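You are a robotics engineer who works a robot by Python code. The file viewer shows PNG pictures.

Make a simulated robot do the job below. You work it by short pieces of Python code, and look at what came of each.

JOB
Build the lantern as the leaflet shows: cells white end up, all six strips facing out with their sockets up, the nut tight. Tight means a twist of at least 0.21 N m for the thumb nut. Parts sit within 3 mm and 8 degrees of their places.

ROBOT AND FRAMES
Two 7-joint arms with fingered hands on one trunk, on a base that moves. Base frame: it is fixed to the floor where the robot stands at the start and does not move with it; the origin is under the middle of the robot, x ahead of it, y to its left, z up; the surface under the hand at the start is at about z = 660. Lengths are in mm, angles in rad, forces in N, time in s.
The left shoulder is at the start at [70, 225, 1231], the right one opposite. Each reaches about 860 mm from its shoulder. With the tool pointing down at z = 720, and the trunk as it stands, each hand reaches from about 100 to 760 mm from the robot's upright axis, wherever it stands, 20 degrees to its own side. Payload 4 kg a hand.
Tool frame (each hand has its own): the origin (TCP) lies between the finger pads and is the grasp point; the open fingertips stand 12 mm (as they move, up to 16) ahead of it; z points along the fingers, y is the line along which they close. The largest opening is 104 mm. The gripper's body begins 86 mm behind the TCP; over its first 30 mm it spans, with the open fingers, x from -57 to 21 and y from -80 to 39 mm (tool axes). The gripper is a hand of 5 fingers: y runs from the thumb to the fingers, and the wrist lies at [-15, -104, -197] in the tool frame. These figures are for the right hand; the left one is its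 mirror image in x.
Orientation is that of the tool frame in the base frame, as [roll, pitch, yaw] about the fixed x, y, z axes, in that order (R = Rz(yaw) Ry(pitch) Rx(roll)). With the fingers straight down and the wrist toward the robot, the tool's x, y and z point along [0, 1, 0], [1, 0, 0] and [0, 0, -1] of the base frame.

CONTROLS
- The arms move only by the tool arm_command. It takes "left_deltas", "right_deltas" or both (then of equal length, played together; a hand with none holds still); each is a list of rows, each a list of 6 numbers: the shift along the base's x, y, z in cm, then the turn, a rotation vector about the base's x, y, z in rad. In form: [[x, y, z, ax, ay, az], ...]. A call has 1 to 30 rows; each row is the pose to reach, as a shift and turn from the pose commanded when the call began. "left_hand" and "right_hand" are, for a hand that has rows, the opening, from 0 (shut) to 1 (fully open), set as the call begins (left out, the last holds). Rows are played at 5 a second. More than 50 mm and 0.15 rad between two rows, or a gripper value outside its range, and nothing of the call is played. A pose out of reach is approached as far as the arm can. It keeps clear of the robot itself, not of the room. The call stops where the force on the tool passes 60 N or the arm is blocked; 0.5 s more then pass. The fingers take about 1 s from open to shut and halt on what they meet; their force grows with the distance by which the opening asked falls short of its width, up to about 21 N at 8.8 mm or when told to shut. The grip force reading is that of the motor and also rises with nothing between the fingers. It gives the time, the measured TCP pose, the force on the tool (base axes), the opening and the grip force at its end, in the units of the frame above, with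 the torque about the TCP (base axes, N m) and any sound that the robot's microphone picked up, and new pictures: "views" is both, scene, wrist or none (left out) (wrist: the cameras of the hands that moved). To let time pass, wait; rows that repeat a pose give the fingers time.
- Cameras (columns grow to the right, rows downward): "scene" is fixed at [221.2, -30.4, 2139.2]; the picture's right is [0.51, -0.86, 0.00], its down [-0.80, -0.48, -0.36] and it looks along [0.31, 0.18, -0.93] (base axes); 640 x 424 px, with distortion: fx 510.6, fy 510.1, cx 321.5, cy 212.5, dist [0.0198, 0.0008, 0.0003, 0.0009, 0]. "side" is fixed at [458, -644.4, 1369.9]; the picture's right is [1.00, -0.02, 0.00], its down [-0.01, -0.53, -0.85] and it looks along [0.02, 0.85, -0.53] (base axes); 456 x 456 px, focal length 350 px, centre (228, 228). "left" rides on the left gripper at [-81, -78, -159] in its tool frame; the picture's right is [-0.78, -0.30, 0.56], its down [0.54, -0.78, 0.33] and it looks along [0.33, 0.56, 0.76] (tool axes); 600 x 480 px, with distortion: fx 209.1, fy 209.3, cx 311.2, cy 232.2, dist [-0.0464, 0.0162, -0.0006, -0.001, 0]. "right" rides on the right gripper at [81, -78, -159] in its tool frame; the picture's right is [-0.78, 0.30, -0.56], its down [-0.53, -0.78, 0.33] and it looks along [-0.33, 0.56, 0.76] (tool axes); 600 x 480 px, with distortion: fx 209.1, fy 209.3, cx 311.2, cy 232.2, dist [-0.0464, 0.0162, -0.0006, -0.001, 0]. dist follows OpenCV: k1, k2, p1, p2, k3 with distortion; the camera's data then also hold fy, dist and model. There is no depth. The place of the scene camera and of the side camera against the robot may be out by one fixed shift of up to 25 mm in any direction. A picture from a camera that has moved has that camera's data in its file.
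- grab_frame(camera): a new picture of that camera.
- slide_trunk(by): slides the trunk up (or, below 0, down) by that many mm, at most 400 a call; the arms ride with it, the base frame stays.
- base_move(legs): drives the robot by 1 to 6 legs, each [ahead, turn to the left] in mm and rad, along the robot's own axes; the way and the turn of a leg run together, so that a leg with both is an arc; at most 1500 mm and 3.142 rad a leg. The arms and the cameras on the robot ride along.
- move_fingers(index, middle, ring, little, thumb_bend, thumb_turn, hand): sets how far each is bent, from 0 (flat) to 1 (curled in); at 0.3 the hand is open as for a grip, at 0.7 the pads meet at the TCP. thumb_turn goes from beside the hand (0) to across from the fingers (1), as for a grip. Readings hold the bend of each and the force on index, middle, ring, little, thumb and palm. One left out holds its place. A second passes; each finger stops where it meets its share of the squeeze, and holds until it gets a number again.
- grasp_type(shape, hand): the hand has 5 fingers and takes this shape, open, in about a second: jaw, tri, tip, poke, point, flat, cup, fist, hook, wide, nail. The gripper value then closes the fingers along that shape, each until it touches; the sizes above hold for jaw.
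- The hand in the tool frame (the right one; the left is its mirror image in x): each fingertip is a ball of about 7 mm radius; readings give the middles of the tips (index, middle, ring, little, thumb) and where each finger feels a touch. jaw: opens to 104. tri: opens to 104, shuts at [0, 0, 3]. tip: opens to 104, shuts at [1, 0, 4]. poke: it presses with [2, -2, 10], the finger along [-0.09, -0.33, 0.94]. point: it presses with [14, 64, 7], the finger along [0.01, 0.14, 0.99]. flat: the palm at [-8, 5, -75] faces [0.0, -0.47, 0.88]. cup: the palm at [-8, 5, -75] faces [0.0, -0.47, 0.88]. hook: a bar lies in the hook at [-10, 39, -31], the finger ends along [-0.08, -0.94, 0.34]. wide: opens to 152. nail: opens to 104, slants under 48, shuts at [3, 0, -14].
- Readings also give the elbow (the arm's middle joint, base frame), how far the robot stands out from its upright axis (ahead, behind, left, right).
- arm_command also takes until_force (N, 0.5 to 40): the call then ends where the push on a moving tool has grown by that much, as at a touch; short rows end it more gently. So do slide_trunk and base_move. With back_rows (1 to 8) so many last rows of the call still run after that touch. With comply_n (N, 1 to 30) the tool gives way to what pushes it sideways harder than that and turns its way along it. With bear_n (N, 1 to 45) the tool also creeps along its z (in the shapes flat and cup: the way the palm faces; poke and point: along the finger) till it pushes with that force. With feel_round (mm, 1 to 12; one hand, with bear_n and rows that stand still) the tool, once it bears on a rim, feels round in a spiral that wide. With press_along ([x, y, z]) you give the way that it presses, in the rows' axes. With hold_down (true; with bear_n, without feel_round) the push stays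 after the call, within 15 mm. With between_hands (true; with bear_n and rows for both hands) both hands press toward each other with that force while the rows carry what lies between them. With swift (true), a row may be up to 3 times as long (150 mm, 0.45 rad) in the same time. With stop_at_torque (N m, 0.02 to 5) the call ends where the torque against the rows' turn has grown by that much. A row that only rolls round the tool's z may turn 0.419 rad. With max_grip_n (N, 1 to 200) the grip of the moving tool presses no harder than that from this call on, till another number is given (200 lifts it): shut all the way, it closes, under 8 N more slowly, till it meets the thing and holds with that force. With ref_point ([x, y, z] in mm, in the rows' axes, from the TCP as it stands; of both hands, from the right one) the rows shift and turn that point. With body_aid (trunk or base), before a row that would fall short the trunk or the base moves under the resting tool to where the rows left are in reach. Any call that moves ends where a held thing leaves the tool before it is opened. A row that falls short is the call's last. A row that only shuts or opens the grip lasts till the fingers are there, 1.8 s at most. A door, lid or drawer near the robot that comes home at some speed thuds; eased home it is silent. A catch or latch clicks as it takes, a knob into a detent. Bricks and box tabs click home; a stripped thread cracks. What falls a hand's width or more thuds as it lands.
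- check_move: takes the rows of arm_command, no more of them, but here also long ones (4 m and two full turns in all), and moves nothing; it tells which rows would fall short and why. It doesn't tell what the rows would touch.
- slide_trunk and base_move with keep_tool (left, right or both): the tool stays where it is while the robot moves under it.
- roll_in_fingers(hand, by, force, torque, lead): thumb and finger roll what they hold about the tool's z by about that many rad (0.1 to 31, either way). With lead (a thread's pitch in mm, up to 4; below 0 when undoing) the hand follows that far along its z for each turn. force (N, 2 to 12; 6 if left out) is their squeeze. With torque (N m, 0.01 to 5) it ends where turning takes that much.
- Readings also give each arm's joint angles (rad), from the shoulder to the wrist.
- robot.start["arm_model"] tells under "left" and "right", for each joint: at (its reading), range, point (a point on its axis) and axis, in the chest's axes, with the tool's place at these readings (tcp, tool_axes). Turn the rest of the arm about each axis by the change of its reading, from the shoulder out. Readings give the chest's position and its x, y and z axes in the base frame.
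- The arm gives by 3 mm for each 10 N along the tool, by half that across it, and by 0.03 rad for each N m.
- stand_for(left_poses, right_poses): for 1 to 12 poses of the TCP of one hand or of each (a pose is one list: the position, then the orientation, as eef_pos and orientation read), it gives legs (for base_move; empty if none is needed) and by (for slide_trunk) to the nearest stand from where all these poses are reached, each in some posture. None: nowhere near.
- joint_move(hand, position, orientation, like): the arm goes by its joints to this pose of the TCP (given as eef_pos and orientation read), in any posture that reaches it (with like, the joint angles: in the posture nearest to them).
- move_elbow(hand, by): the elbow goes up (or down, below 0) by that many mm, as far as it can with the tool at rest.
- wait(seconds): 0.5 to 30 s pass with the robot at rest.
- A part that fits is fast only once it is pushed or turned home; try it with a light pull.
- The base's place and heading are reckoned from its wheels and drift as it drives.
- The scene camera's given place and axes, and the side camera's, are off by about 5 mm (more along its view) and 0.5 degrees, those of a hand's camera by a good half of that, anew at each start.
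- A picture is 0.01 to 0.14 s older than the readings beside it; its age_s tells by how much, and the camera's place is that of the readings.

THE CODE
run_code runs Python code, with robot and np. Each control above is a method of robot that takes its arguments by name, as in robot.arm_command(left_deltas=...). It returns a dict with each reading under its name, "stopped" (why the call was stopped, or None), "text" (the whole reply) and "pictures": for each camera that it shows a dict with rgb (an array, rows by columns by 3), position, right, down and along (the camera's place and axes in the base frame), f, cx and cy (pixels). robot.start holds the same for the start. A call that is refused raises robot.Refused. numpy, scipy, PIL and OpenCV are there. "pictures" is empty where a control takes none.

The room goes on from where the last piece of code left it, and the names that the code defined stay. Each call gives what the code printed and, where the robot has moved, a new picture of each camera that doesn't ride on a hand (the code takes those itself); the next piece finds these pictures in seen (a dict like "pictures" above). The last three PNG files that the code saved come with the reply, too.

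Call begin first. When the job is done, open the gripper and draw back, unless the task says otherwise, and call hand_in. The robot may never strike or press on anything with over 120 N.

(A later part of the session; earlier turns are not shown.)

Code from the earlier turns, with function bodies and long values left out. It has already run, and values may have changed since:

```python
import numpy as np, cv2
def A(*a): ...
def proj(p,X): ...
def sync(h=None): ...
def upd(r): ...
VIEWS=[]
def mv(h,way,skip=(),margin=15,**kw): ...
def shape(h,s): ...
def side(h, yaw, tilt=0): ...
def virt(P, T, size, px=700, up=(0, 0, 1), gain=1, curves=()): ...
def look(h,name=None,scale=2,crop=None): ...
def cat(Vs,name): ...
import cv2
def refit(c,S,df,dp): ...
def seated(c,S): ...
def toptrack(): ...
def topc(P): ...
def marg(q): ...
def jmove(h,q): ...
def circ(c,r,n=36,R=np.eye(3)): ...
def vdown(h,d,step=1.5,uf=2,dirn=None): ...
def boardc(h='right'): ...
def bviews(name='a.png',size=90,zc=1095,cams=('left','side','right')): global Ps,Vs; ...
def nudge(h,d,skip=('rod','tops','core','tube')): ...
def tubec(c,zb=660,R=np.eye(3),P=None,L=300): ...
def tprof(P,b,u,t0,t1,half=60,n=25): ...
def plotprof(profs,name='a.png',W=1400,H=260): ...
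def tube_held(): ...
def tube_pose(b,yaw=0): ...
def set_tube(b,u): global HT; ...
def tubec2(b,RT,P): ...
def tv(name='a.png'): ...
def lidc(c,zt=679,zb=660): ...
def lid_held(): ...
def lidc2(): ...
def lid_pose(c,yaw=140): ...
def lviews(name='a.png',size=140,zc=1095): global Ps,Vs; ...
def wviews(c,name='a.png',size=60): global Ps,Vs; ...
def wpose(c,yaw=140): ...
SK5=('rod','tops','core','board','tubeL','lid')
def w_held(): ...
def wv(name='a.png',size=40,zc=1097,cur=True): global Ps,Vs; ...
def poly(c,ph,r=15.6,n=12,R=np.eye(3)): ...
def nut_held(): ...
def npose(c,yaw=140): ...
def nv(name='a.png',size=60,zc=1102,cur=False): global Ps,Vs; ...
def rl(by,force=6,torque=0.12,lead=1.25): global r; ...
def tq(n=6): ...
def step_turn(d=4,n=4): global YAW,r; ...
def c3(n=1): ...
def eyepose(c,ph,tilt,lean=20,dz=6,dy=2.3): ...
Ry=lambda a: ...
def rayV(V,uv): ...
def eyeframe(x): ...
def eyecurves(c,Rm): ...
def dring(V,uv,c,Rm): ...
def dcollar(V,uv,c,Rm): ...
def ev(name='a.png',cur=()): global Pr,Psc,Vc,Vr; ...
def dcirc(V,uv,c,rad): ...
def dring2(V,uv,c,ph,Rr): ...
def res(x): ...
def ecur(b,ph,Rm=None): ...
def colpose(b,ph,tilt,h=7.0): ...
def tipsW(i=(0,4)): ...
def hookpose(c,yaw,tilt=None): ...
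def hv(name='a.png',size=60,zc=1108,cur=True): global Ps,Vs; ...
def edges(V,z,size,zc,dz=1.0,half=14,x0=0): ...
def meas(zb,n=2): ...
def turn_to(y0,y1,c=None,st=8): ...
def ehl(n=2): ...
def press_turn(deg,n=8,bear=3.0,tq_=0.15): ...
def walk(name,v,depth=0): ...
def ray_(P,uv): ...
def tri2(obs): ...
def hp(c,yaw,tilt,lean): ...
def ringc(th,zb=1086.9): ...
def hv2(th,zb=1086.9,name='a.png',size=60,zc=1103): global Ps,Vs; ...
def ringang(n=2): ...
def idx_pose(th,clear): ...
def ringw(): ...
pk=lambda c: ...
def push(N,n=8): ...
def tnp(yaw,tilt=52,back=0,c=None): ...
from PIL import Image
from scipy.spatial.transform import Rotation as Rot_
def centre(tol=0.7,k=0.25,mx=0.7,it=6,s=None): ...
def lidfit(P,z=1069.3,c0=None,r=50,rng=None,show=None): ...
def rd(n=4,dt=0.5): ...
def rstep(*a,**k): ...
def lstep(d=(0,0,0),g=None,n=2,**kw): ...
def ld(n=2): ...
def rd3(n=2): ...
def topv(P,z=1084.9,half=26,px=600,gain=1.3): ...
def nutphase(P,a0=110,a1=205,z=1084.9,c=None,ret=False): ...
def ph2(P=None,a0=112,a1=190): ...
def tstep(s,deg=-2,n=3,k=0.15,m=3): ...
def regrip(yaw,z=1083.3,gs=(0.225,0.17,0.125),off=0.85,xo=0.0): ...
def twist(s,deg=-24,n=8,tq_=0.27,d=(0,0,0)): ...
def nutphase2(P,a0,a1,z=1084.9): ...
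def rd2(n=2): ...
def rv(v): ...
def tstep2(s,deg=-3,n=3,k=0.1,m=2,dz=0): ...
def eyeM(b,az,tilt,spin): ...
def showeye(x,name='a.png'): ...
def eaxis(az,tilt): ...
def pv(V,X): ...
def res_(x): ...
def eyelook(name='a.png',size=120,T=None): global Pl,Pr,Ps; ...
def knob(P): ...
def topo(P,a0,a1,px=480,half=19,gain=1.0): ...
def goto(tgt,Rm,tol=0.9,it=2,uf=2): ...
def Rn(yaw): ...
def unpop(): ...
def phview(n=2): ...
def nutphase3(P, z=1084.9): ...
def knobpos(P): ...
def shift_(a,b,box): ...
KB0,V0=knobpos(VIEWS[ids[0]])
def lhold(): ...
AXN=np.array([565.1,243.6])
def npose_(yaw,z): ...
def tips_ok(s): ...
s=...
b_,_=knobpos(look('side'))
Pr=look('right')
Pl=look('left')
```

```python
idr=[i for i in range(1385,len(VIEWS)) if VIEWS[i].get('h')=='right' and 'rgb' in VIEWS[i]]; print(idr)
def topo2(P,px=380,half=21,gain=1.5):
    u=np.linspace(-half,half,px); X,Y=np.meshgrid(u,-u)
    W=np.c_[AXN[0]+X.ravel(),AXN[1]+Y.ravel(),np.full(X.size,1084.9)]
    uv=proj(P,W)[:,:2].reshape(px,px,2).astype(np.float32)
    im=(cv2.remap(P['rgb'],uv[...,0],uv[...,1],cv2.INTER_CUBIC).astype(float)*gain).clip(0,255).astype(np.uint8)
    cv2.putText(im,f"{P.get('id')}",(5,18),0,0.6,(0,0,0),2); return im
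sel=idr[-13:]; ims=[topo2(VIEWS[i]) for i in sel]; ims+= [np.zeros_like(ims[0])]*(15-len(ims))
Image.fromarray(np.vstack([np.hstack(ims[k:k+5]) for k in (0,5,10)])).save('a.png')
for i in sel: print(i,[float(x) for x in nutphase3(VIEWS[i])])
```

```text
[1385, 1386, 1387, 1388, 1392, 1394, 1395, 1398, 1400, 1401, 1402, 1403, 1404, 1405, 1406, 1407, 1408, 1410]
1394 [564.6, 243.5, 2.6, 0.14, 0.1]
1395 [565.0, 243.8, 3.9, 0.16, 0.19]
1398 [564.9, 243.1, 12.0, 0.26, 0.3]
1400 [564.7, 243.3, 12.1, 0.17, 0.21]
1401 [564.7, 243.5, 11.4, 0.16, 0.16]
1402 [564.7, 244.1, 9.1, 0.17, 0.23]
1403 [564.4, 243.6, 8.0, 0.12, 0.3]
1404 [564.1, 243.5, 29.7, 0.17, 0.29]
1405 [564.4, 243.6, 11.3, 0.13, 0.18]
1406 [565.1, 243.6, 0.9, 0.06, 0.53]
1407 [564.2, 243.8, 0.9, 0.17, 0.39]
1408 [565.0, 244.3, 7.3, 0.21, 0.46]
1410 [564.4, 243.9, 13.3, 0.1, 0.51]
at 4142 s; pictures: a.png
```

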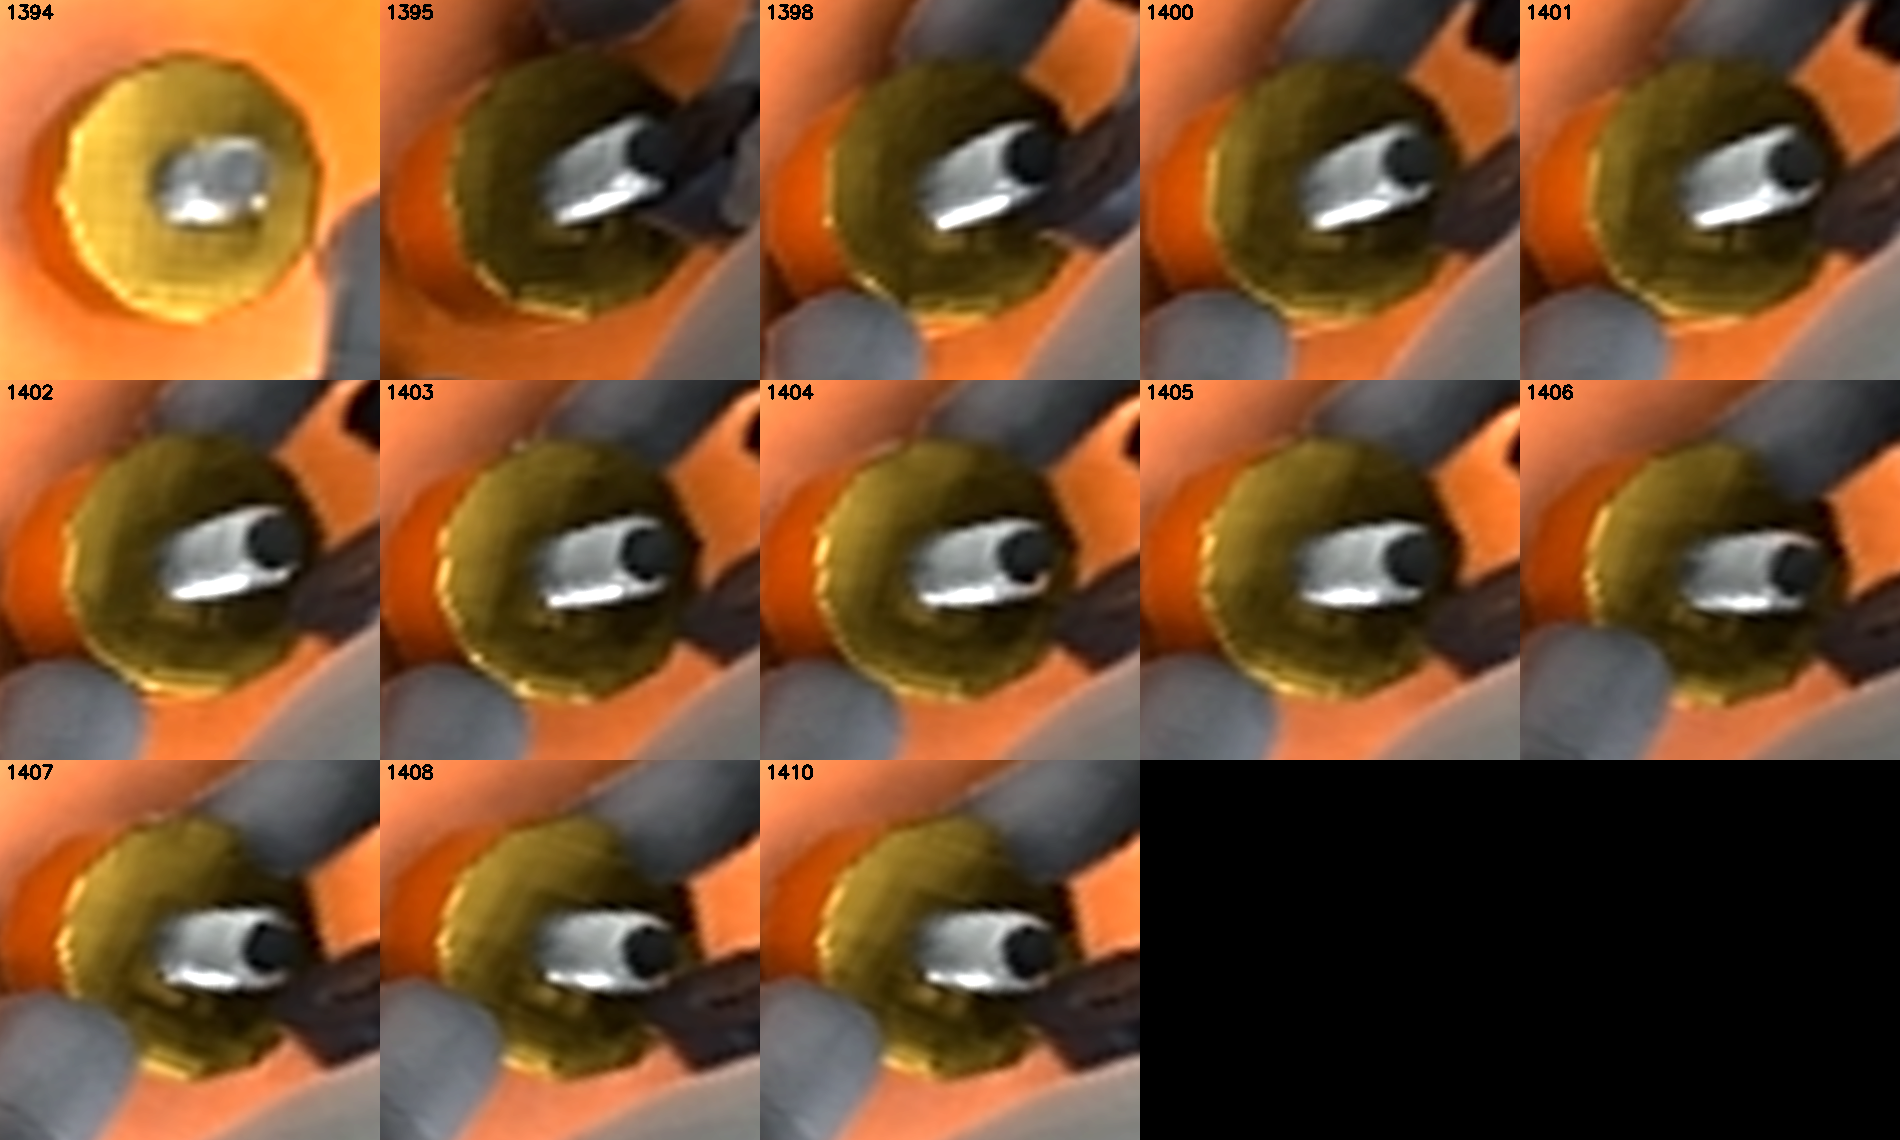

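```python
rstep(g=0.45,n=6); s=rd2(1)
r=rstep((0,0,25),n=8); s=rd2(1)
sync('right'); mv('right',[(A([*AXN,1110]),side('right',150,90))],skip=SK5)
P=phview(); F,r=ld(1)
b_,_=knobpos(look('side')); print('tab',shift_(KB0,b_,(20,215,125,370)),'housing',shift_(KB0,b_,(215,170,470,470)))
Pl=look('left')
Image.fromarray(np.hstack([topo2(P,px=640,gain=1.0),virt(Pl,A([*AXN,1078]),50,px=640,gain=1.7)['rgb'],virt(look('side'),A([*AXN,1078]),50,px=640,gain=1.3)['rgb']])).save('a.png')
```

```text
F [-0.   0.1 -0.3] Tz 0.040 ff [0.  0.  0.1] grip 0.1 gap 47.6 z [1078.4 1080. ] r [30.3 32.1] az [  41. -138.] yaw 131.1 thx 0.9 | FL [-0.4  0.2 -0.1] TLz -0.030 thL 2.0
F [-0.3  0.2  0.2] Tz 0.010 ff [0. 0. 0.] grip 0.0 gap 47.6 z [1101.7 1103.3] r [30.5 32. ] az [  39. -136.] yaw 131.1 thx 0.9 | FL [-0.4  0.4  0.6] TLz -0.021 thL 1.8
R t=4149 p [564.7, 245.7, 1109.7] F [0.1, 0.0, -0.1] T [-0.02, -0.02, 0.0] gap 47.6 grip 0.1 ff [0.1, 0.0, 0.0, 0.0, 0.0, 0.0]  
R t=4149 p [565.5, 243.3, 1125.6] F [-0.1, -0.2, 0.3] T [0.0, -0.01, 0.0] gap 47.6 grip 0.0 ff [0.1, 0.1, 0.1, 0.0, 0.1, 0.0]  
phase [[np.float64(564.7), np.float64(242.8), np.float64(27.3), np.float64(0.17), np.float64(0.08)], [np.float64(564.7), np.float64(242.8), np.float64(27.3), np.float64(0.16), np.float64(0.08)]]
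L F [-0.6  0.3  0.2] T [ 0.02 -0.01  0.  ] gap 72.2 grip 0.7 ff [0.8, 0.4, 0.3, 0.6, 1.9, 0.1] p [562.0, 244.1, 978.8] tips [[-6.5, 44.9, 3.2], [11.4, 44.6, 3.4], [-0.2, -45.8, 3.7]]
tab [ 0.41 -0.09] housing [-0.4   0.47]
at 4150 s; pictures: scene, side, a.png
```

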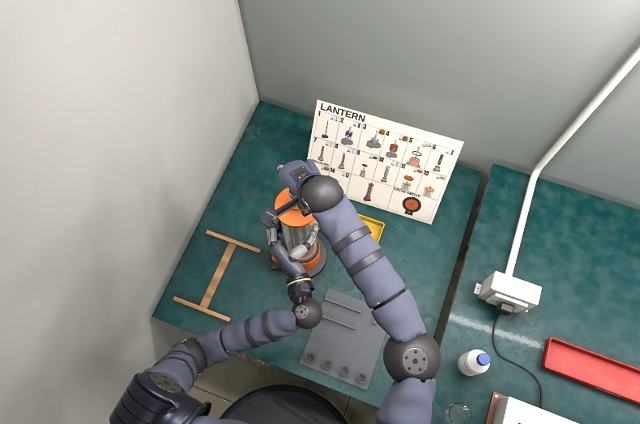

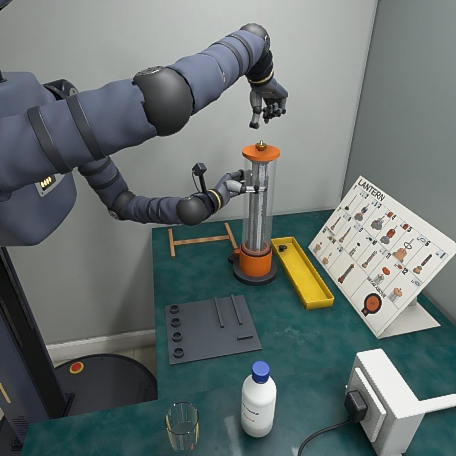

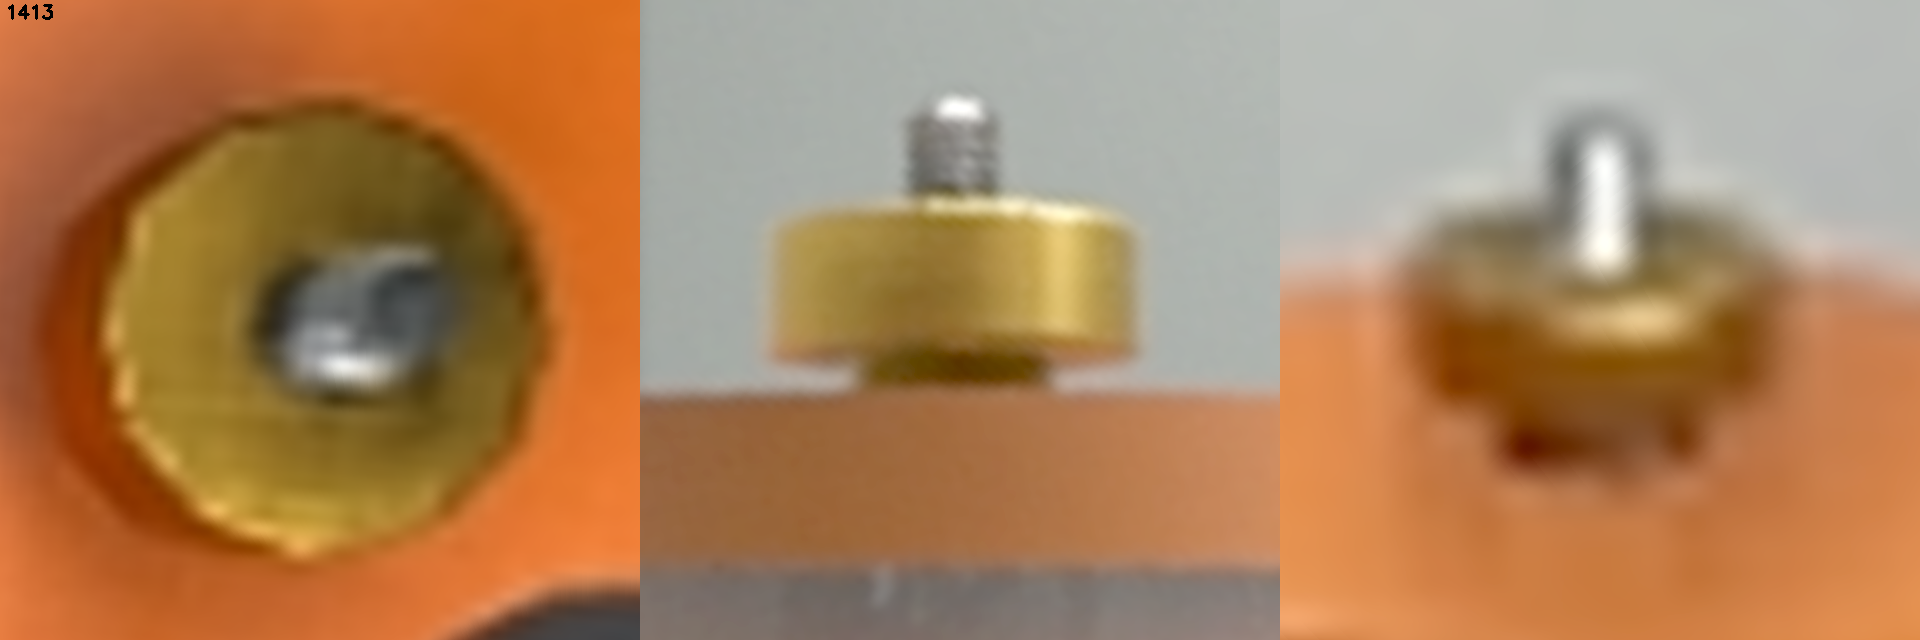

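```python
lstep(g=0.86,n=5); lstep(g=1.0,n=4); F,r=ld(1); sync('left')
r=shape('right','tip'); rstep(g=0.4,n=6)
P=phview(); c_=nutphase3(P); AXN=np.array([c_[0]+0.4,c_[1]])
print(AXN, lidfit(P,c0=AXN,rng=0.3))
s=goto([*AXN,1100],Rn(150),it=1)
s=goto([*AXN,1082.8],Rn(150))
for g in (0.3,0.26,0.225,0.19):
    rstep(g=g,n=6); s=rd2(1)
    if np.linalg.norm(s['F'][:2])>1.2:
        d=np.clip(s['F'][:2]*0.3,-0.7,0.7); rstep((d[0],d[1],0)); s=rd2(1)
    if not tips_ok(s): break
```

```text
L F [ 0.  -0.  -0.3] T [-0.04 -0.01 -0.01] gap 95.9 grip 0.0 ff [0.0, 0.0, 0.0, 0.1, 0.0, 0.0] p [562.2, 244.1, 978.7] tips [[-6.0, 58.1, 2.7], [11.1, 58.7, 3.6], [-0.2, -59.2, 1.1]]
R t=4164 p [564.1, 242.7, 1123.5] F [-0.1, 0.0, -0.3] T [-0.02, -0.01, -0.02] gap 41.2 grip 0.1 ff [0.0, 0.0, 0.1, 0.0, 0.0, 0.1]  
phase [[np.float64(564.1), np.float64(242.8), np.float64(26.9), np.float64(0.12), np.float64(0.1)], [np.float64(564.1), np.float64(242.8), np.float64(26.7), np.float64(0.13), np.float64(0.1)]]
[564.5 242.8] (array([564.76 , 242.311]), 32, np.float64(0.2700401595244938))
F [ 0.2 -0.1 -0.1] Tz 0.020 ff [0.  0.  0.1] grip 0.1 gap 41.2 z [1119.7 1120.5] r [27.7 29.4] az [  60. -121.] yaw 149.8 thx 0.6 | FL [ 0.2 -0.1 -0.3] TLz -0.040 thL 0.0
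F [ 0.4 -0.1 -0.1] Tz -0.000 ff [0.  0.  0.1] grip 0.0 gap 41.2 z [1098.3 1097.1] r [28.6 28.5] az [  62. -122.] yaw 150.3 thx 0.6 | FL [ 0.  -0.1 -0.1] TLz -0.010 thL 0.1
F [-0.2 -0.1  0.2] Tz -0.010 ff [0.  0.  0.1] grip 0.0 gap 41.2 z [1098.3 1097.1] r [28.6 28.5] az [  62. -122.] yaw 150.3 thx 0.6 | FL [-0.  -0.2 -0.4] TLz -0.030 thL 0.0
F [-0.  -0.   0.2] Tz 0.030 ff [0. 0. 0.] grip 0.0 gap 41.2 z [1080.6 1080.2] r [29.6 27.5] az [  59. -120.] yaw 149.8 thx 0.6 | FL [0.4 0.2 0.3] TLz 0.019 thL 0.0
F [-0.1 -0.2 -0. ] Tz 0.020 ff [0. 0. 0.] grip 0.1 gap 41.2 z [1078.7 1077.7] r [27.2 30. ] az [  64. -124.] yaw 149.8 thx 0.6 | FL [0.2 0.  0. ] TLz -0.000 thL 0.2
F [-0.1  0.2 -0.1] Tz 0.010 ff [0.2 0.  0. ] grip 0.0 gap 31.8 z [1078.6 1077.7] r [23.  24.4] az [  64. -125.] yaw 149.8 thx 0.5 | FL [ 0.   0.2 -0.1] TLz -0.000 thL 0.1
F [0.3 1.1 0.1] Tz -0.031 ff [1.4 0.1 0. ] grip 0.1 gap 26.5 z [1078.9 1078. ] r [22.9 21.1] az [  63. -119.] yaw 149.8 thx -0.9 | FL [-0.2 -0.3 -0.1] TLz 0.001 thL 0.1
F [1.  0.9 0.3] Tz -0.011 ff [6.1 0.  4.7] grip 4.8 gap 24.6 z [1078.6 1078.6] r [20.2 17.1] az [  62. -121.] yaw 149.7 thx -0.2 | FL [-0.  -0.3  0.1] TLz -0.009 thL 0.0
F [ 1.   0.7 -0. ] Tz -0.020 ff [6.8 0.  5.2] grip 3.1 gap 25.1 z [1078.6 1078. ] r [19.3 18.5] az [  60. -121.] yaw 149.7 thx -0.1 | FL [ 0.3  0.3 -0.2] TLz -0.011 thL 0.0
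F [0.9 0.9 0. ] Tz -0.001 ff [6.1 0.  4.4] grip 5.4 gap 25.1 z [1078.6 1079.2] r [19.3 18.4] az [  60. -122.] yaw 149.7 thx 0.2 | FL [ 0.2 -0.2  0.1] TLz -0.030 thL 0.0
F [1.  1.5 0.2] Tz -0.011 ff [6.1 0.  4.4] grip 5.3 gap 25.1 z [1078.6 1079.2] r [19.3 18.4] az [  60. -122.] yaw 149.7 thx 0.2 | FL [-0.3 -0.   0.1] TLz 0.020 thL 0.0
at 4195 s; pictures: scene, side
```

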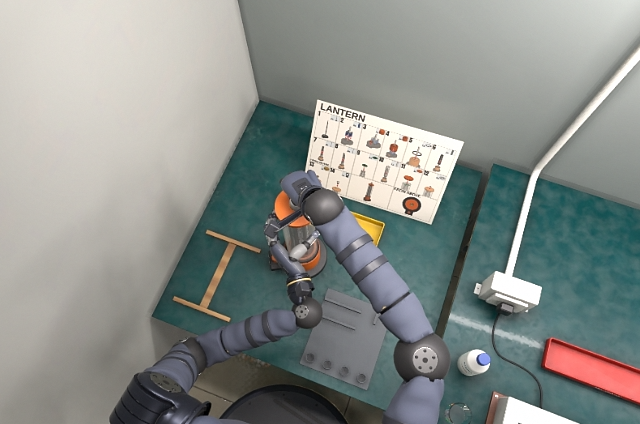

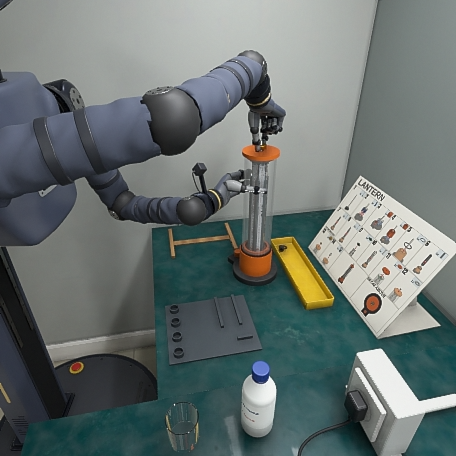

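```python
def baseang():
    b_,_=knobpos(look('side')); t=shift_(KB0,b_,(20,215,125,370)); h=shift_(KB0,b_,(215,170,470,470))
    return round(float((t-h)@np.array([0.948,-0.872])/1.66),1), h
def track_():
    P=look('right'); print('         nut',[float(x) for x in nutphase3(P)[2:]],'near side',[float(x) for x in nutphase2(P,110,205)[1:]],'base CW',baseang())
rstep(g=0.155,n=6); s=rd2(2); track_()
for i in range(4):
    s=tstep2(s,-3,m=2,k=0.2); track_()
    if s['T'][2]>0.28 or not tips_ok(s) or s['tips'][:,2].max()>1081.5: break
```

```text
F [1.7 1.3 0.4] Tz 0.004 ff [13.3  0.  11.4] grip 20.2 gap 24.5 z [1078.7 1078.9] r [20.6 17.9] az [  67. -113.] yaw 149.9 thx 0.1 | FL [ 0.2  0.  -0.2] TLz -0.005 thL 0.1
         nut [1.9, 0.23, 0.34] near side [4.1, 0.22, 0.41] base CW (0.9, array([-0.55,  0.45]))
F [1.3 0.1 0.9] Tz 0.124 ff [15.2  0.  14.2] grip 15.5 gap 22.3 z [1077.6 1078.6] r [19.6 17.4] az [  61. -124.] yaw 147.3 thx -1.0 | FL [-0.1  0.  -0.1] TLz 0.000 thL 0.0
         nut [1.4, 0.19, 0.19] near side [2.2, 0.28, 0.18] base CW (0.9, array([-0.62,  0.43]))
F [-0.9  1.4  0.4] Tz 0.164 ff [14.6  0.  13.8] grip 15.4 gap 22.5 z [1078.3 1078.7] r [18.9 17.2] az [  59. -129.] yaw 144.6 thx 0.1 | FL [ 0.1 -0.2  0.2] TLz -0.015 thL 0.0
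         nut [0.6, 0.12, 0.26] near side [0.5, 0.24, 0.17] base CW (0.9, array([-0.62,  0.45]))
F [-0.5  0.2  0.5] Tz 0.145 ff [14.   0.1 14. ] grip 15.2 gap 22.6 z [1076.8 1077.7] r [18.7 18.5] az [  55. -130.] yaw 141.3 thx 0.1 | FL [-0.1  0.1 -0.1] TLz -0.015 thL 0.0
         nut [27.2, 0.18, 0.27] near side [29.1, 0.22, 0.16] base CW (0.8, array([-0.51,  0.44]))
F [-1.  -0.5  0. ] Tz 0.185 ff [13.9  0.  14.9] grip 15.3 gap 22.6 z [1077.1 1078.5] r [18.7 16.9] az [  52. -133.] yaw 138.4 thx 0.0 | FL [-0.  -0.3  0. ] TLz 0.006 thL 0.0
         nut [25.4, 0.11, 0.2] near side [26.2, 0.15, 0.12] base CW (0.9, array([-0.6 ,  0.45]))
at 4226 s; pictures: scene, side
```

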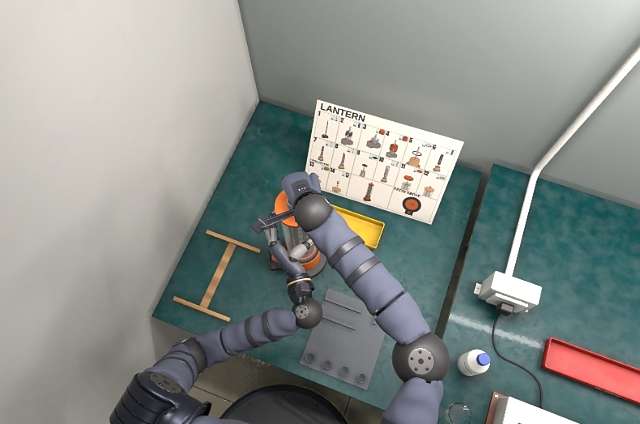

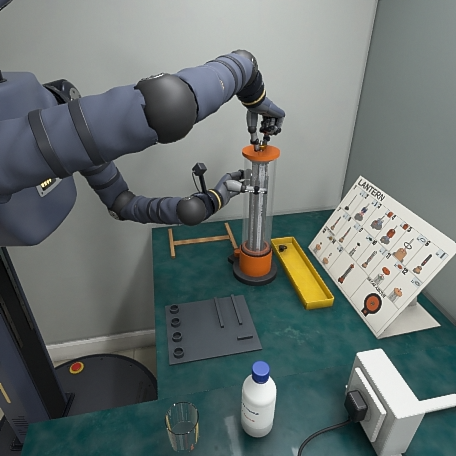

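```python
for i in range(6):
    s=tstep2(s,-3,m=3,k=0.2,dz=0.25 if s['tips'][:,2].mean()<1078.3 else 0); track_()
    if s['T'][2]>0.29 or not tips_ok(s) or s['tips'][:,2].max()>1081.5: break
```

```text
F [ 0.3 -0.3 -0.4] Tz 0.134 ff [12.7  0.  12.6] grip 14.5 gap 22.5 z [1078.3 1079. ] r [18.8 18.7] az [  47. -138.] yaw 135.3 thx 0.8 | FL [0.1 0.  0. ] TLz -0.007 thL 0.0
         nut [20.1, 0.15, 0.15] near side [21.1, 0.15, 0.14] base CW (0.9, array([-0.53,  0.46]))
F [-0.9 -0.9 -0.6] Tz 0.174 ff [12.5  0.1 13.8] grip 12.4 gap 21.5 z [1078.5 1078.4] r [19.  18.3] az [  45. -142.] yaw 132.3 thx 0.6 | FL [-0.1  0.   0.1] TLz -0.003 thL 0.0
         nut [18.9, 0.13, 0.17] near side [19.0, 0.11, 0.25] base CW (0.9, array([-0.55,  0.45]))
F [ 0.6  0.7 -0.5] Tz 0.179 ff [14.6  0.  13.9] grip 14.9 gap 22.6 z [1077.8 1080.2] r [17.8 17.5] az [  40. -144.] yaw 129.5 thx 0.7 | FL [ 0.3 -0.1 -0.1] TLz 0.013 thL 0.0
         nut [14.7, 0.1, 0.23] near side [12.9, 0.15, 0.31] base CW (0.9, array([-0.59,  0.44]))
F [0.1 2.5 0. ] Tz 0.177 ff [15.   0.  13.4] grip 14.2 gap 21.9 z [1077.7 1079.3] r [17.7 18.4] az [  38. -146.] yaw 126.3 thx 0.0 | FL [-0.1 -0.2  0.1] TLz -0.016 thL 0.0
         nut [18.1, 0.08, 0.25] near side [13.2, 0.14, 0.39] base CW (0.9, array([-0.51,  0.49]))
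F [-0.9 -0.4 -0.5] Tz 0.114 ff [12.4  0.1 13.5] grip 16.8 gap 23.0 z [1078.4 1080.4] r [20.6 16.6] az [  37. -146.] yaw 123.4 thx -0.2 | FL [-0.2 -0.1 -0.1] TLz -0.010 thL 0.0
         nut [12.3, 0.1, 0.16] near side [7.8, 0.14, 0.46] base CW (1.0, array([-0.65,  0.48]))
F [ 0.3  0.1 -0.4] Tz 0.183 ff [13.4  0.  13. ] grip 13.9 gap 22.0 z [1078.7 1078.9] r [19.  16.7] az [  35. -154.] yaw 120.4 thx 0.2 | FL [ 0.2 -0.  -0. ] TLz -0.007 thL 0.0
         nut [11.2, 0.16, 0.18] near side [7.6, 0.09, 0.41] base CW (1.0, array([-0.66,  0.46]))
at 4268 s; pictures: scene, side
```

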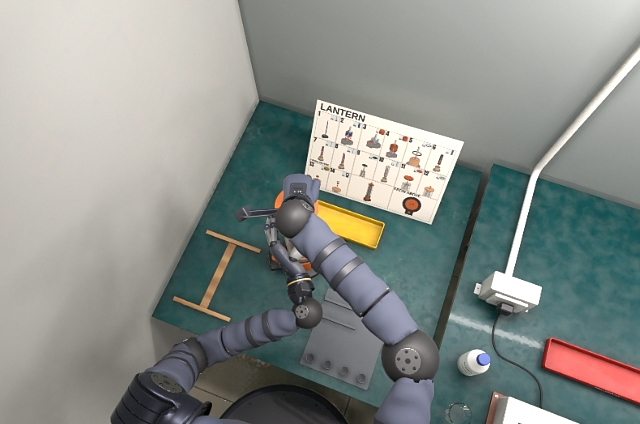

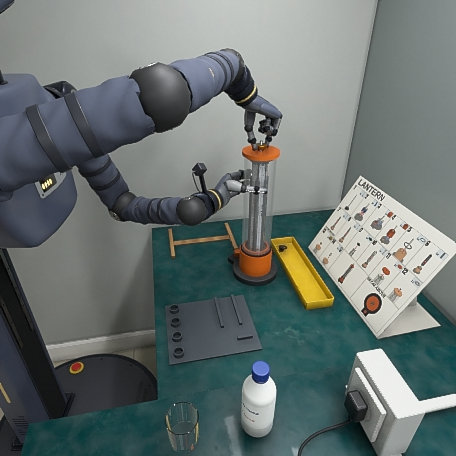

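```python
def heard(r):
    for l in r['text'].split('\n'):
        if 'heard' in l.lower(): print('   ***',l)
_wait=robot.wait
def rd2(n=2,quiet=False):
    out=[robot.wait(seconds=0.5) for _ in range(n)]; r=out[-1]; upd(r)
    for o in out: heard(o)
    m=lambda k:np.mean([o[k] for o in out],0)
    F=m('right_mean force');T=m('right_wrist_torque');FL=m('left_mean force')
    p=np.array(r['right_eef_pos']); Rm=Rot_.from_euler('xyz',r['right_orientation']).as_matrix()
    tips=np.array(r['right_fingertips'])[[0,4]]@Rm.T+p
    Ta=T+np.cross((p-np.array([*AXN,1080.]))/1000,F); d=tips[:,:2]-AXN
    if not quiet: print(f"F {F.round(1)} Tz {Ta[2]:.3f} ff {m('right_finger forces')[[0,1,4]].round(1)} grip {r['right_finger_force']} gap {r['right_finger_gap']} z {tips[:,2].round(1)} r {np.linalg.norm(d,axis=1).round(1)} az {np.degrees(np.arctan2(d[:,1],d[:,0])).round(0)} yaw {np.degrees(np.arctan2(Rm[1,0],Rm[0,0])):.1f}")
    return dict(F=F,T=Ta,p=p,R=Rm,tips=tips,ff=m('right_finger forces'),r=r,FL=FL)
rstep(g=0.3,n=6); s=rd2(1); track_()
rstep(g=0.4,n=4); rstep((0,0,20),n=5)
sync('right'); mv('right',[(A([*AXN,1112]),side('right',135,90))],skip=SK5)
P=phview(); print(baseang())
Pl2=look('left')
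Image.fromarray(np.hstack([topo2(P,px=640,gain=1.0),virt(Pl,A([*AXN,1078]),50,px=640,gain=1.7)['rgb'],virt(Pl2,A([*AXN,1078]),50,px=640,gain=1.7)['rgb']])).save('a.png')
```

```text
F [ 0.  -0.1 -0.4] Tz -0.010 ff [0.1 0.1 0. ] grip 0.0 gap 30.7 z [1079.7 1079.1] r [21.2 24.1] az [  31. -152.] yaw 119.9
         nut [11.3, 0.16, 0.09] near side [17.9, 0.23, 0.45] base CW (0.9, array([-0.61,  0.44]))
R t=4281 p [563.8, 242.9, 1112.5] F [0.5, 0.3, 0.5] T [0.05, 0.01, -0.03] gap 40.3 grip 0.0 ff [0.0, 0.0, 0.0, 0.1, 0.1, 0.0]  
R t=4283 p [565.6, 243.1, 1125.6] F [0.2, -0.4, -0.1] T [-0.01, 0.03, 0.0] gap 40.3 grip 0.0 ff [0.1, 0.0, 0.1, 0.0, 0.0, 0.0]  
phase [[np.float64(563.5), np.float64(243.3), np.float64(11.3), np.float64(0.14), np.float64(0.06)], [np.float64(563.5), np.float64(243.4), np.float64(10.9), np.float64(0.15), np.float64(0.08)]]
(0.9, array([-0.64,  0.44]))
at 4289 s; pictures: scene, side, a.png
```

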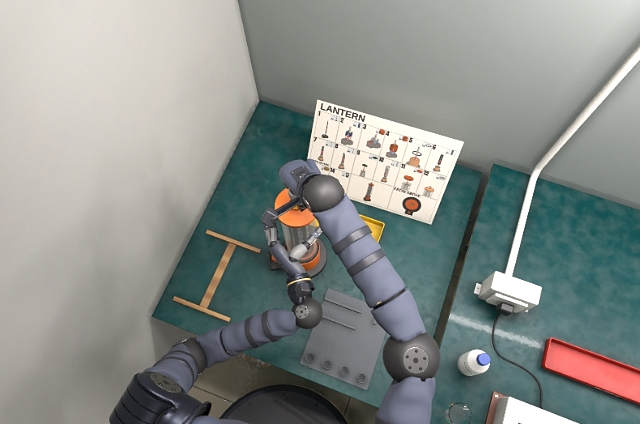

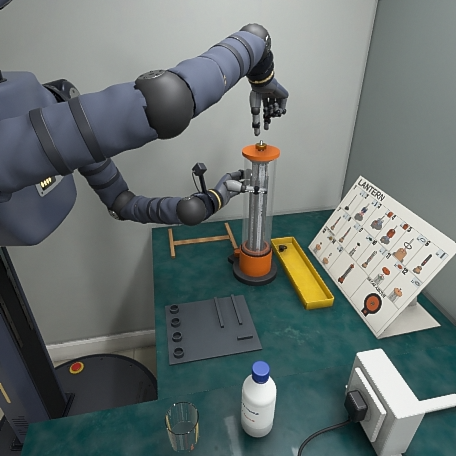

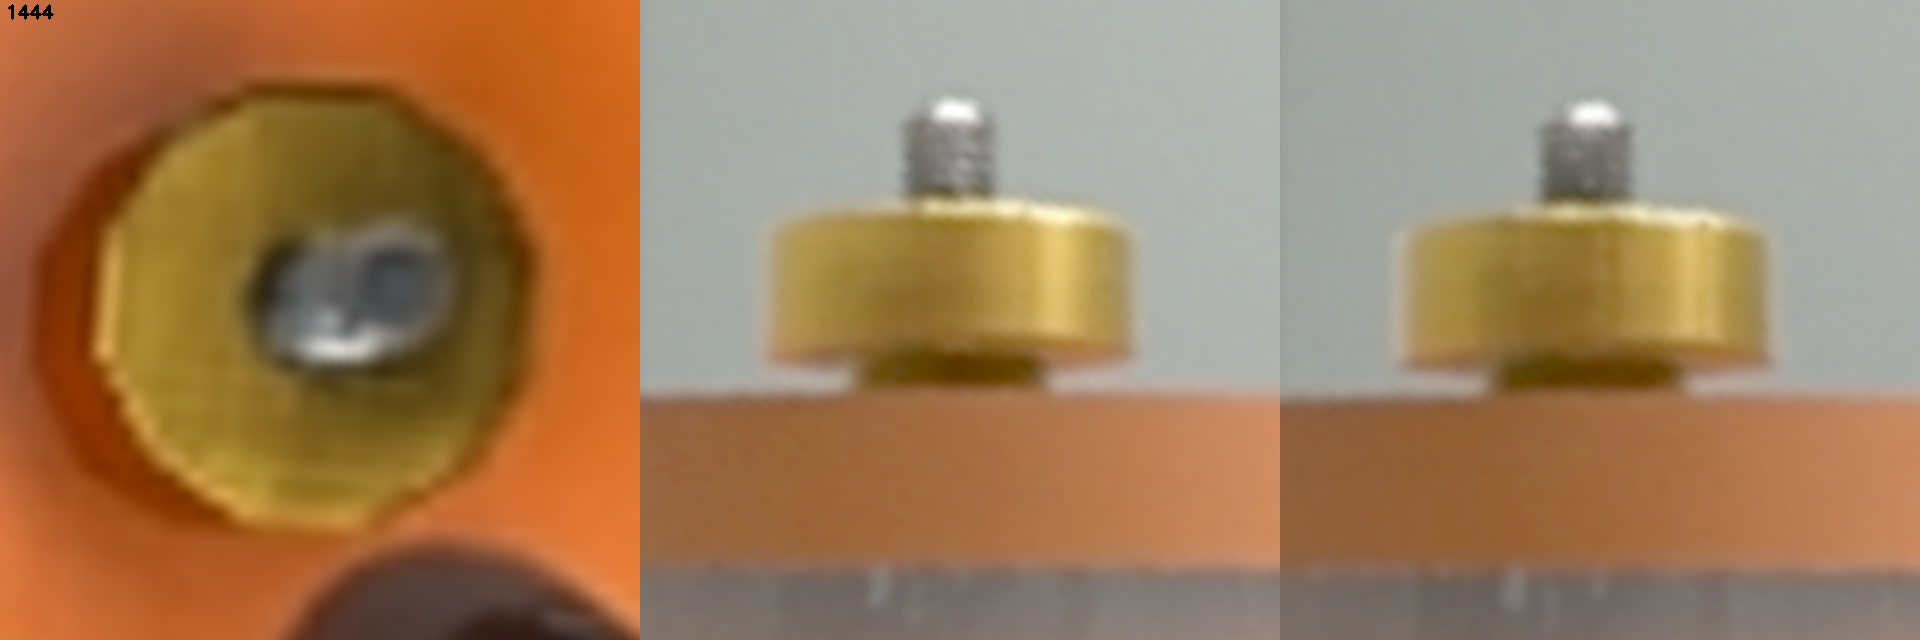

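```python
AXN=np.array([564.2,243.0])
def pinch(yaw,z=1083.0,gs=(0.3,0.255,0.205,0.155)):
    s=goto([*AXN,z],Rn(yaw))
    for g in gs:
        rstep(g=g,n=6); s=rd2(1)
        if np.linalg.norm(s['F'][:2])>1.2:
            d=np.clip(s['F'][:2]*0.3,-0.7,0.7); rstep((d[0],d[1],0)); s=rd2(1)
        if not tips_ok(s): break
    return s
s=goto([*AXN,1100],Rn(160),it=1)
s=pinch(160)
def stroke(s,deg=-9,n=6,tq_=0.26,m=3):
    f=s['F']; d=np.r_[np.clip(f[:2]*0.2,-0.5,0.5),np.clip(1078.8-s['tips'][:,2].mean(),-0.6,0.6)]
    ref=np.array([*AXN,1080.])-s['p']
    rows=[[*(d/10*(i+1)/n),0,0,np.radians(deg)*(i+1)/n] for i in range(n)]
    kw={} if tq_ is None else dict(stop_at_torque=tq_)
    r=robot.arm_command(right_deltas=[[float(x) for x in w] for w in rows],ref_point=[float(x) for x in ref],**kw); upd(r); heard(r)
    print('  end: Tz',r['right_wrist_torque'][2],r['stopped'] or '')
    return rd2(m),r
if tips_ok(s):
    s,r=stroke(s,-9); track_()
    if tips_ok(s) and s['T'][2]<0.26:
        s,r=stroke(s,-9,tq_=0.15); track_()
```

```text
F [-0.1  0.2 -0.4] Tz 0.000 ff [0. 0. 0.] grip 0.1 gap 40.3 z [1120.9 1122. ] r [28.7 27.9] az [  57. -119.] yaw 149.8
F [0.3 0.4 0. ] Tz -0.050 ff [0. 0. 0.] grip 0.1 gap 40.3 z [1095.2 1095.1] r [27.3 29.4] az [  72. -113.] yaw 160.2
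F [ 0.2 -0.  -0.3] Tz 0.010 ff [0. 0. 0.] grip 0.1 gap 40.3 z [1095.3 1095. ] r [27.3 29.4] az [  72. -113.] yaw 160.0
F [ 0.1 -0.1  0.3] Tz 0.010 ff [0. 0. 0.] grip 0.0 gap 40.3 z [1078.8 1078.7] r [28.  28.6] az [  71. -113.] yaw 160.0
F [-0.   0.1 -0.1] Tz 0.030 ff [0.1 0.1 0. ] grip 0.1 gap 30.5 z [1079.5 1079.4] r [22.6 23.5] az [  72. -111.] yaw 160.0
F [0.1 0.6 0.3] Tz 0.010 ff [2.8 0.  2.1] grip 3.0 gap 25.5 z [1078.4 1079.4] r [21.3 19.3] az [  72. -112.] yaw 160.2
F [-0.5  0.7  0.1] Tz -0.000 ff [5.7 0.  5.1] grip 5.7 gap 23.7 z [1079.6 1079.5] r [19.1 19.4] az [  72. -113.] yaw 160.2
F [ 0.   1.3 -0.3] Tz 0.059 ff [14.3  0.  13.6] grip 14.1 gap 22.0 z [1079.2 1079.2] r [18.9 19. ] az [  73. -115.] yaw 160.3
F [0.3 0.7 0.2] Tz 0.059 ff [14.2  0.1 13.5] grip 14.2 gap 22.0 z [1079.2 1079.2] r [18.9 19. ] az [  73. -115.] yaw 160.3
  end: Tz 0.21 
F [-1.8  0.7  0.1] Tz 0.223 ff [15.6  0.1 15.6] grip 14.0 gap 22.0 z [1079.5 1079.5] r [20.1 17.7] az [  63. -117.] yaw 151.4
         nut [7.7, 0.09, 0.31] near side [5.3, 0.2, 0.18] base CW (1.1, array([-0.77,  0.52]))
  end: Tz 0.21 
F [0.1 0.  2.8] Tz 0.217 ff [16.1  0.  16.1] grip 15.8 gap 22.7 z [1079.3 1079.6] r [19.2 19.5] az [  57. -127.] yaw 142.4
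         nut [27.4, 0.15, 0.18] near side [27.9, 0.21, 0.11] base CW (1.0, array([-0.6 ,  0.52]))
at 4327 s; pictures: scene, side
```

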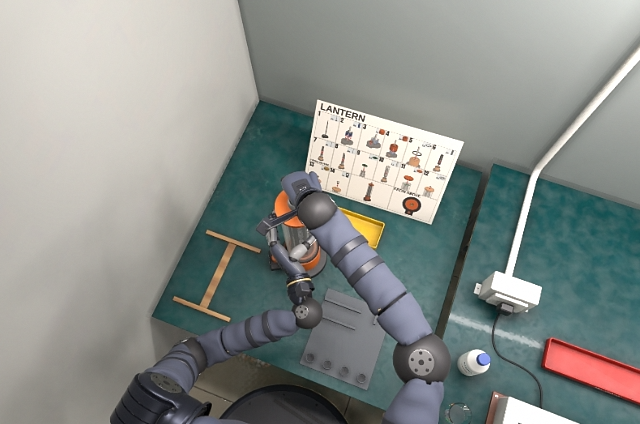

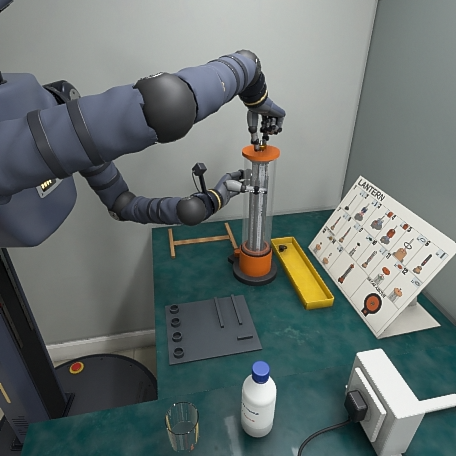

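```python
for i in range(3):
    s,r=stroke(s,-7.5,n=5,tq_=0.15); track_()
    if not tips_ok(s) or s['T'][2]>0.29 or s['tips'][:,2].max()>1081.5: break
```

```text
end: Tz 0.25 
F [-0.3  1.7  3. ] Tz 0.124 ff [14.3  0.  12.9] grip 13.8 gap 21.7 z [1078.5 1079.3] r [19.2 17.2] az [  54. -164.] yaw 134.6
         nut [26.7, 0.25, 0.26] near side [3.8, 0.27, 0.43] base CW (1.2, array([-0.43,  0.85]))
  end: Tz -0.08 
F [-2.7  3.4  1.4] Tz 0.023 ff [10.3  0.1  9.8] grip 10.5 gap 20.5 z [1080.3 1080.3] r [18.5 17.3] az [  51. -154.] yaw 127.1
         nut [3.2, 0.21, 0.42] near side [9.1, 0.43, 0.38] base CW (-0.6, array([1.65, 2.92]))
  end: Tz 0.17 
F [-1.9  3.3  3. ] Tz 0.130 ff [11.3  0.   8.2] grip 8.0 gap 19.5 z [1078.  1079.7] r [17.6 17. ] az [  47. -169.] yaw 119.9
         nut [27.1, 0.21, 0.5] near side [4.8, 0.54, 0.64] base CW (0.4, array([2.4 , 3.08]))
at 4351 s; pictures: scene, side
```

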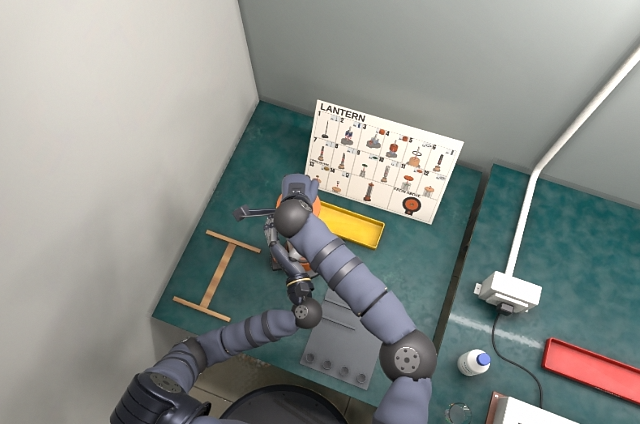

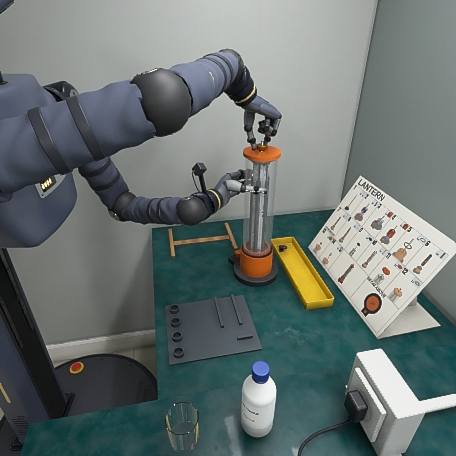

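```python
for i in range(6):
    f=s['F'][:2]
    if np.linalg.norm(f)<1.2: break
    d=f/np.linalg.norm(f)*1.2; rstep((d[0],d[1],0.4 if s['F'][2]>1.5 else 0),n=3); s=rd2(1)
rstep(g=0.22,n=5); s=rd2(1)
rstep(g=0.42,n=6); s=rd2(1)
rstep((0,0,22),n=5); sync('right'); mv('right',[(A([*AXN,1112]),side('right',135,90))],skip=SK5)
P=phview(1); print(baseang(), lidfit(P,c0=AXN,rng=0.3)); F,r=ld(1)
Image.fromarray(topo2(P,px=640,gain=1.0,half=28)).save('a.png')
```

```text
F [-2.1  1.8  0.5] Tz 0.096 ff [9.8 0.  8.9] grip 11.3 gap 20.8 z [1077.9 1079.8] r [17.6 16.8] az [  46. -169.] yaw 119.7
F [-2.   2.   0.4] Tz 0.065 ff [9.7 0.  8.7] grip 11.6 gap 20.8 z [1078.  1079.7] r [17.5 16.9] az [  46. -169.] yaw 119.8
F [-0.5 -0.6 -0. ] Tz 0.023 ff [8.9 0.  8.3] grip 11.3 gap 20.7 z [1077.6 1079.3] r [17.3 15.6] az [  48. -166.] yaw 119.8
F [-0.8  0.3 -0.3] Tz 0.003 ff [0.8 0.1 0.9] grip 0.1 gap 24.5 z [1078.5 1079.6] r [18.8 18.2] az [  48. -167.] yaw 119.7
F [0.2 0.1 0.3] Tz 0.008 ff [0.1 0.  0. ] grip 0.0 gap 44.9 z [1079.6 1078.7] r [29.4 29.1] az [  43. -162.] yaw 119.7
R t=4368 p [563.5, 242.9, 1111.3] F [0.6, -0.6, 0.1] T [0.0, 0.01, -0.01] gap 44.9 grip 0.0 ff [0.0, 0.1, 0.1, 0.0, 0.0, 0.0]  
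R t=4370 p [563.6, 243.0, 1126.0] F [0.5, 0.1, -0.6] T [0.0, -0.01, -0.02] gap 42.3 grip 0.1 ff [0.1, 0.0, 0.0, 0.0, 0.0, 0.0]  
phase [[np.float64(566.4), np.float64(239.5), np.float64(28.7), np.float64(0.03), np.float64(0.14)]]
(0.2, array([2.81, 3.01])) (array([567.031, 238.612]), 31, np.float64(0.1993898495935501))
L F [ 0.2  0.  -0.1] T [ 0.01  0.01 -0.03] gap 95.9 grip 0.2 ff [0.1, 0.0, 0.1, 0.1, 0.0, 0.0] p [562.1, 244.4, 978.3] tips [[-6.0, 58.1, 2.7], [11.1, 58.7, 3.6], [-0.6, -58.4, 2.3]]
at 4374 s; pictures: scene, side, a.png
```

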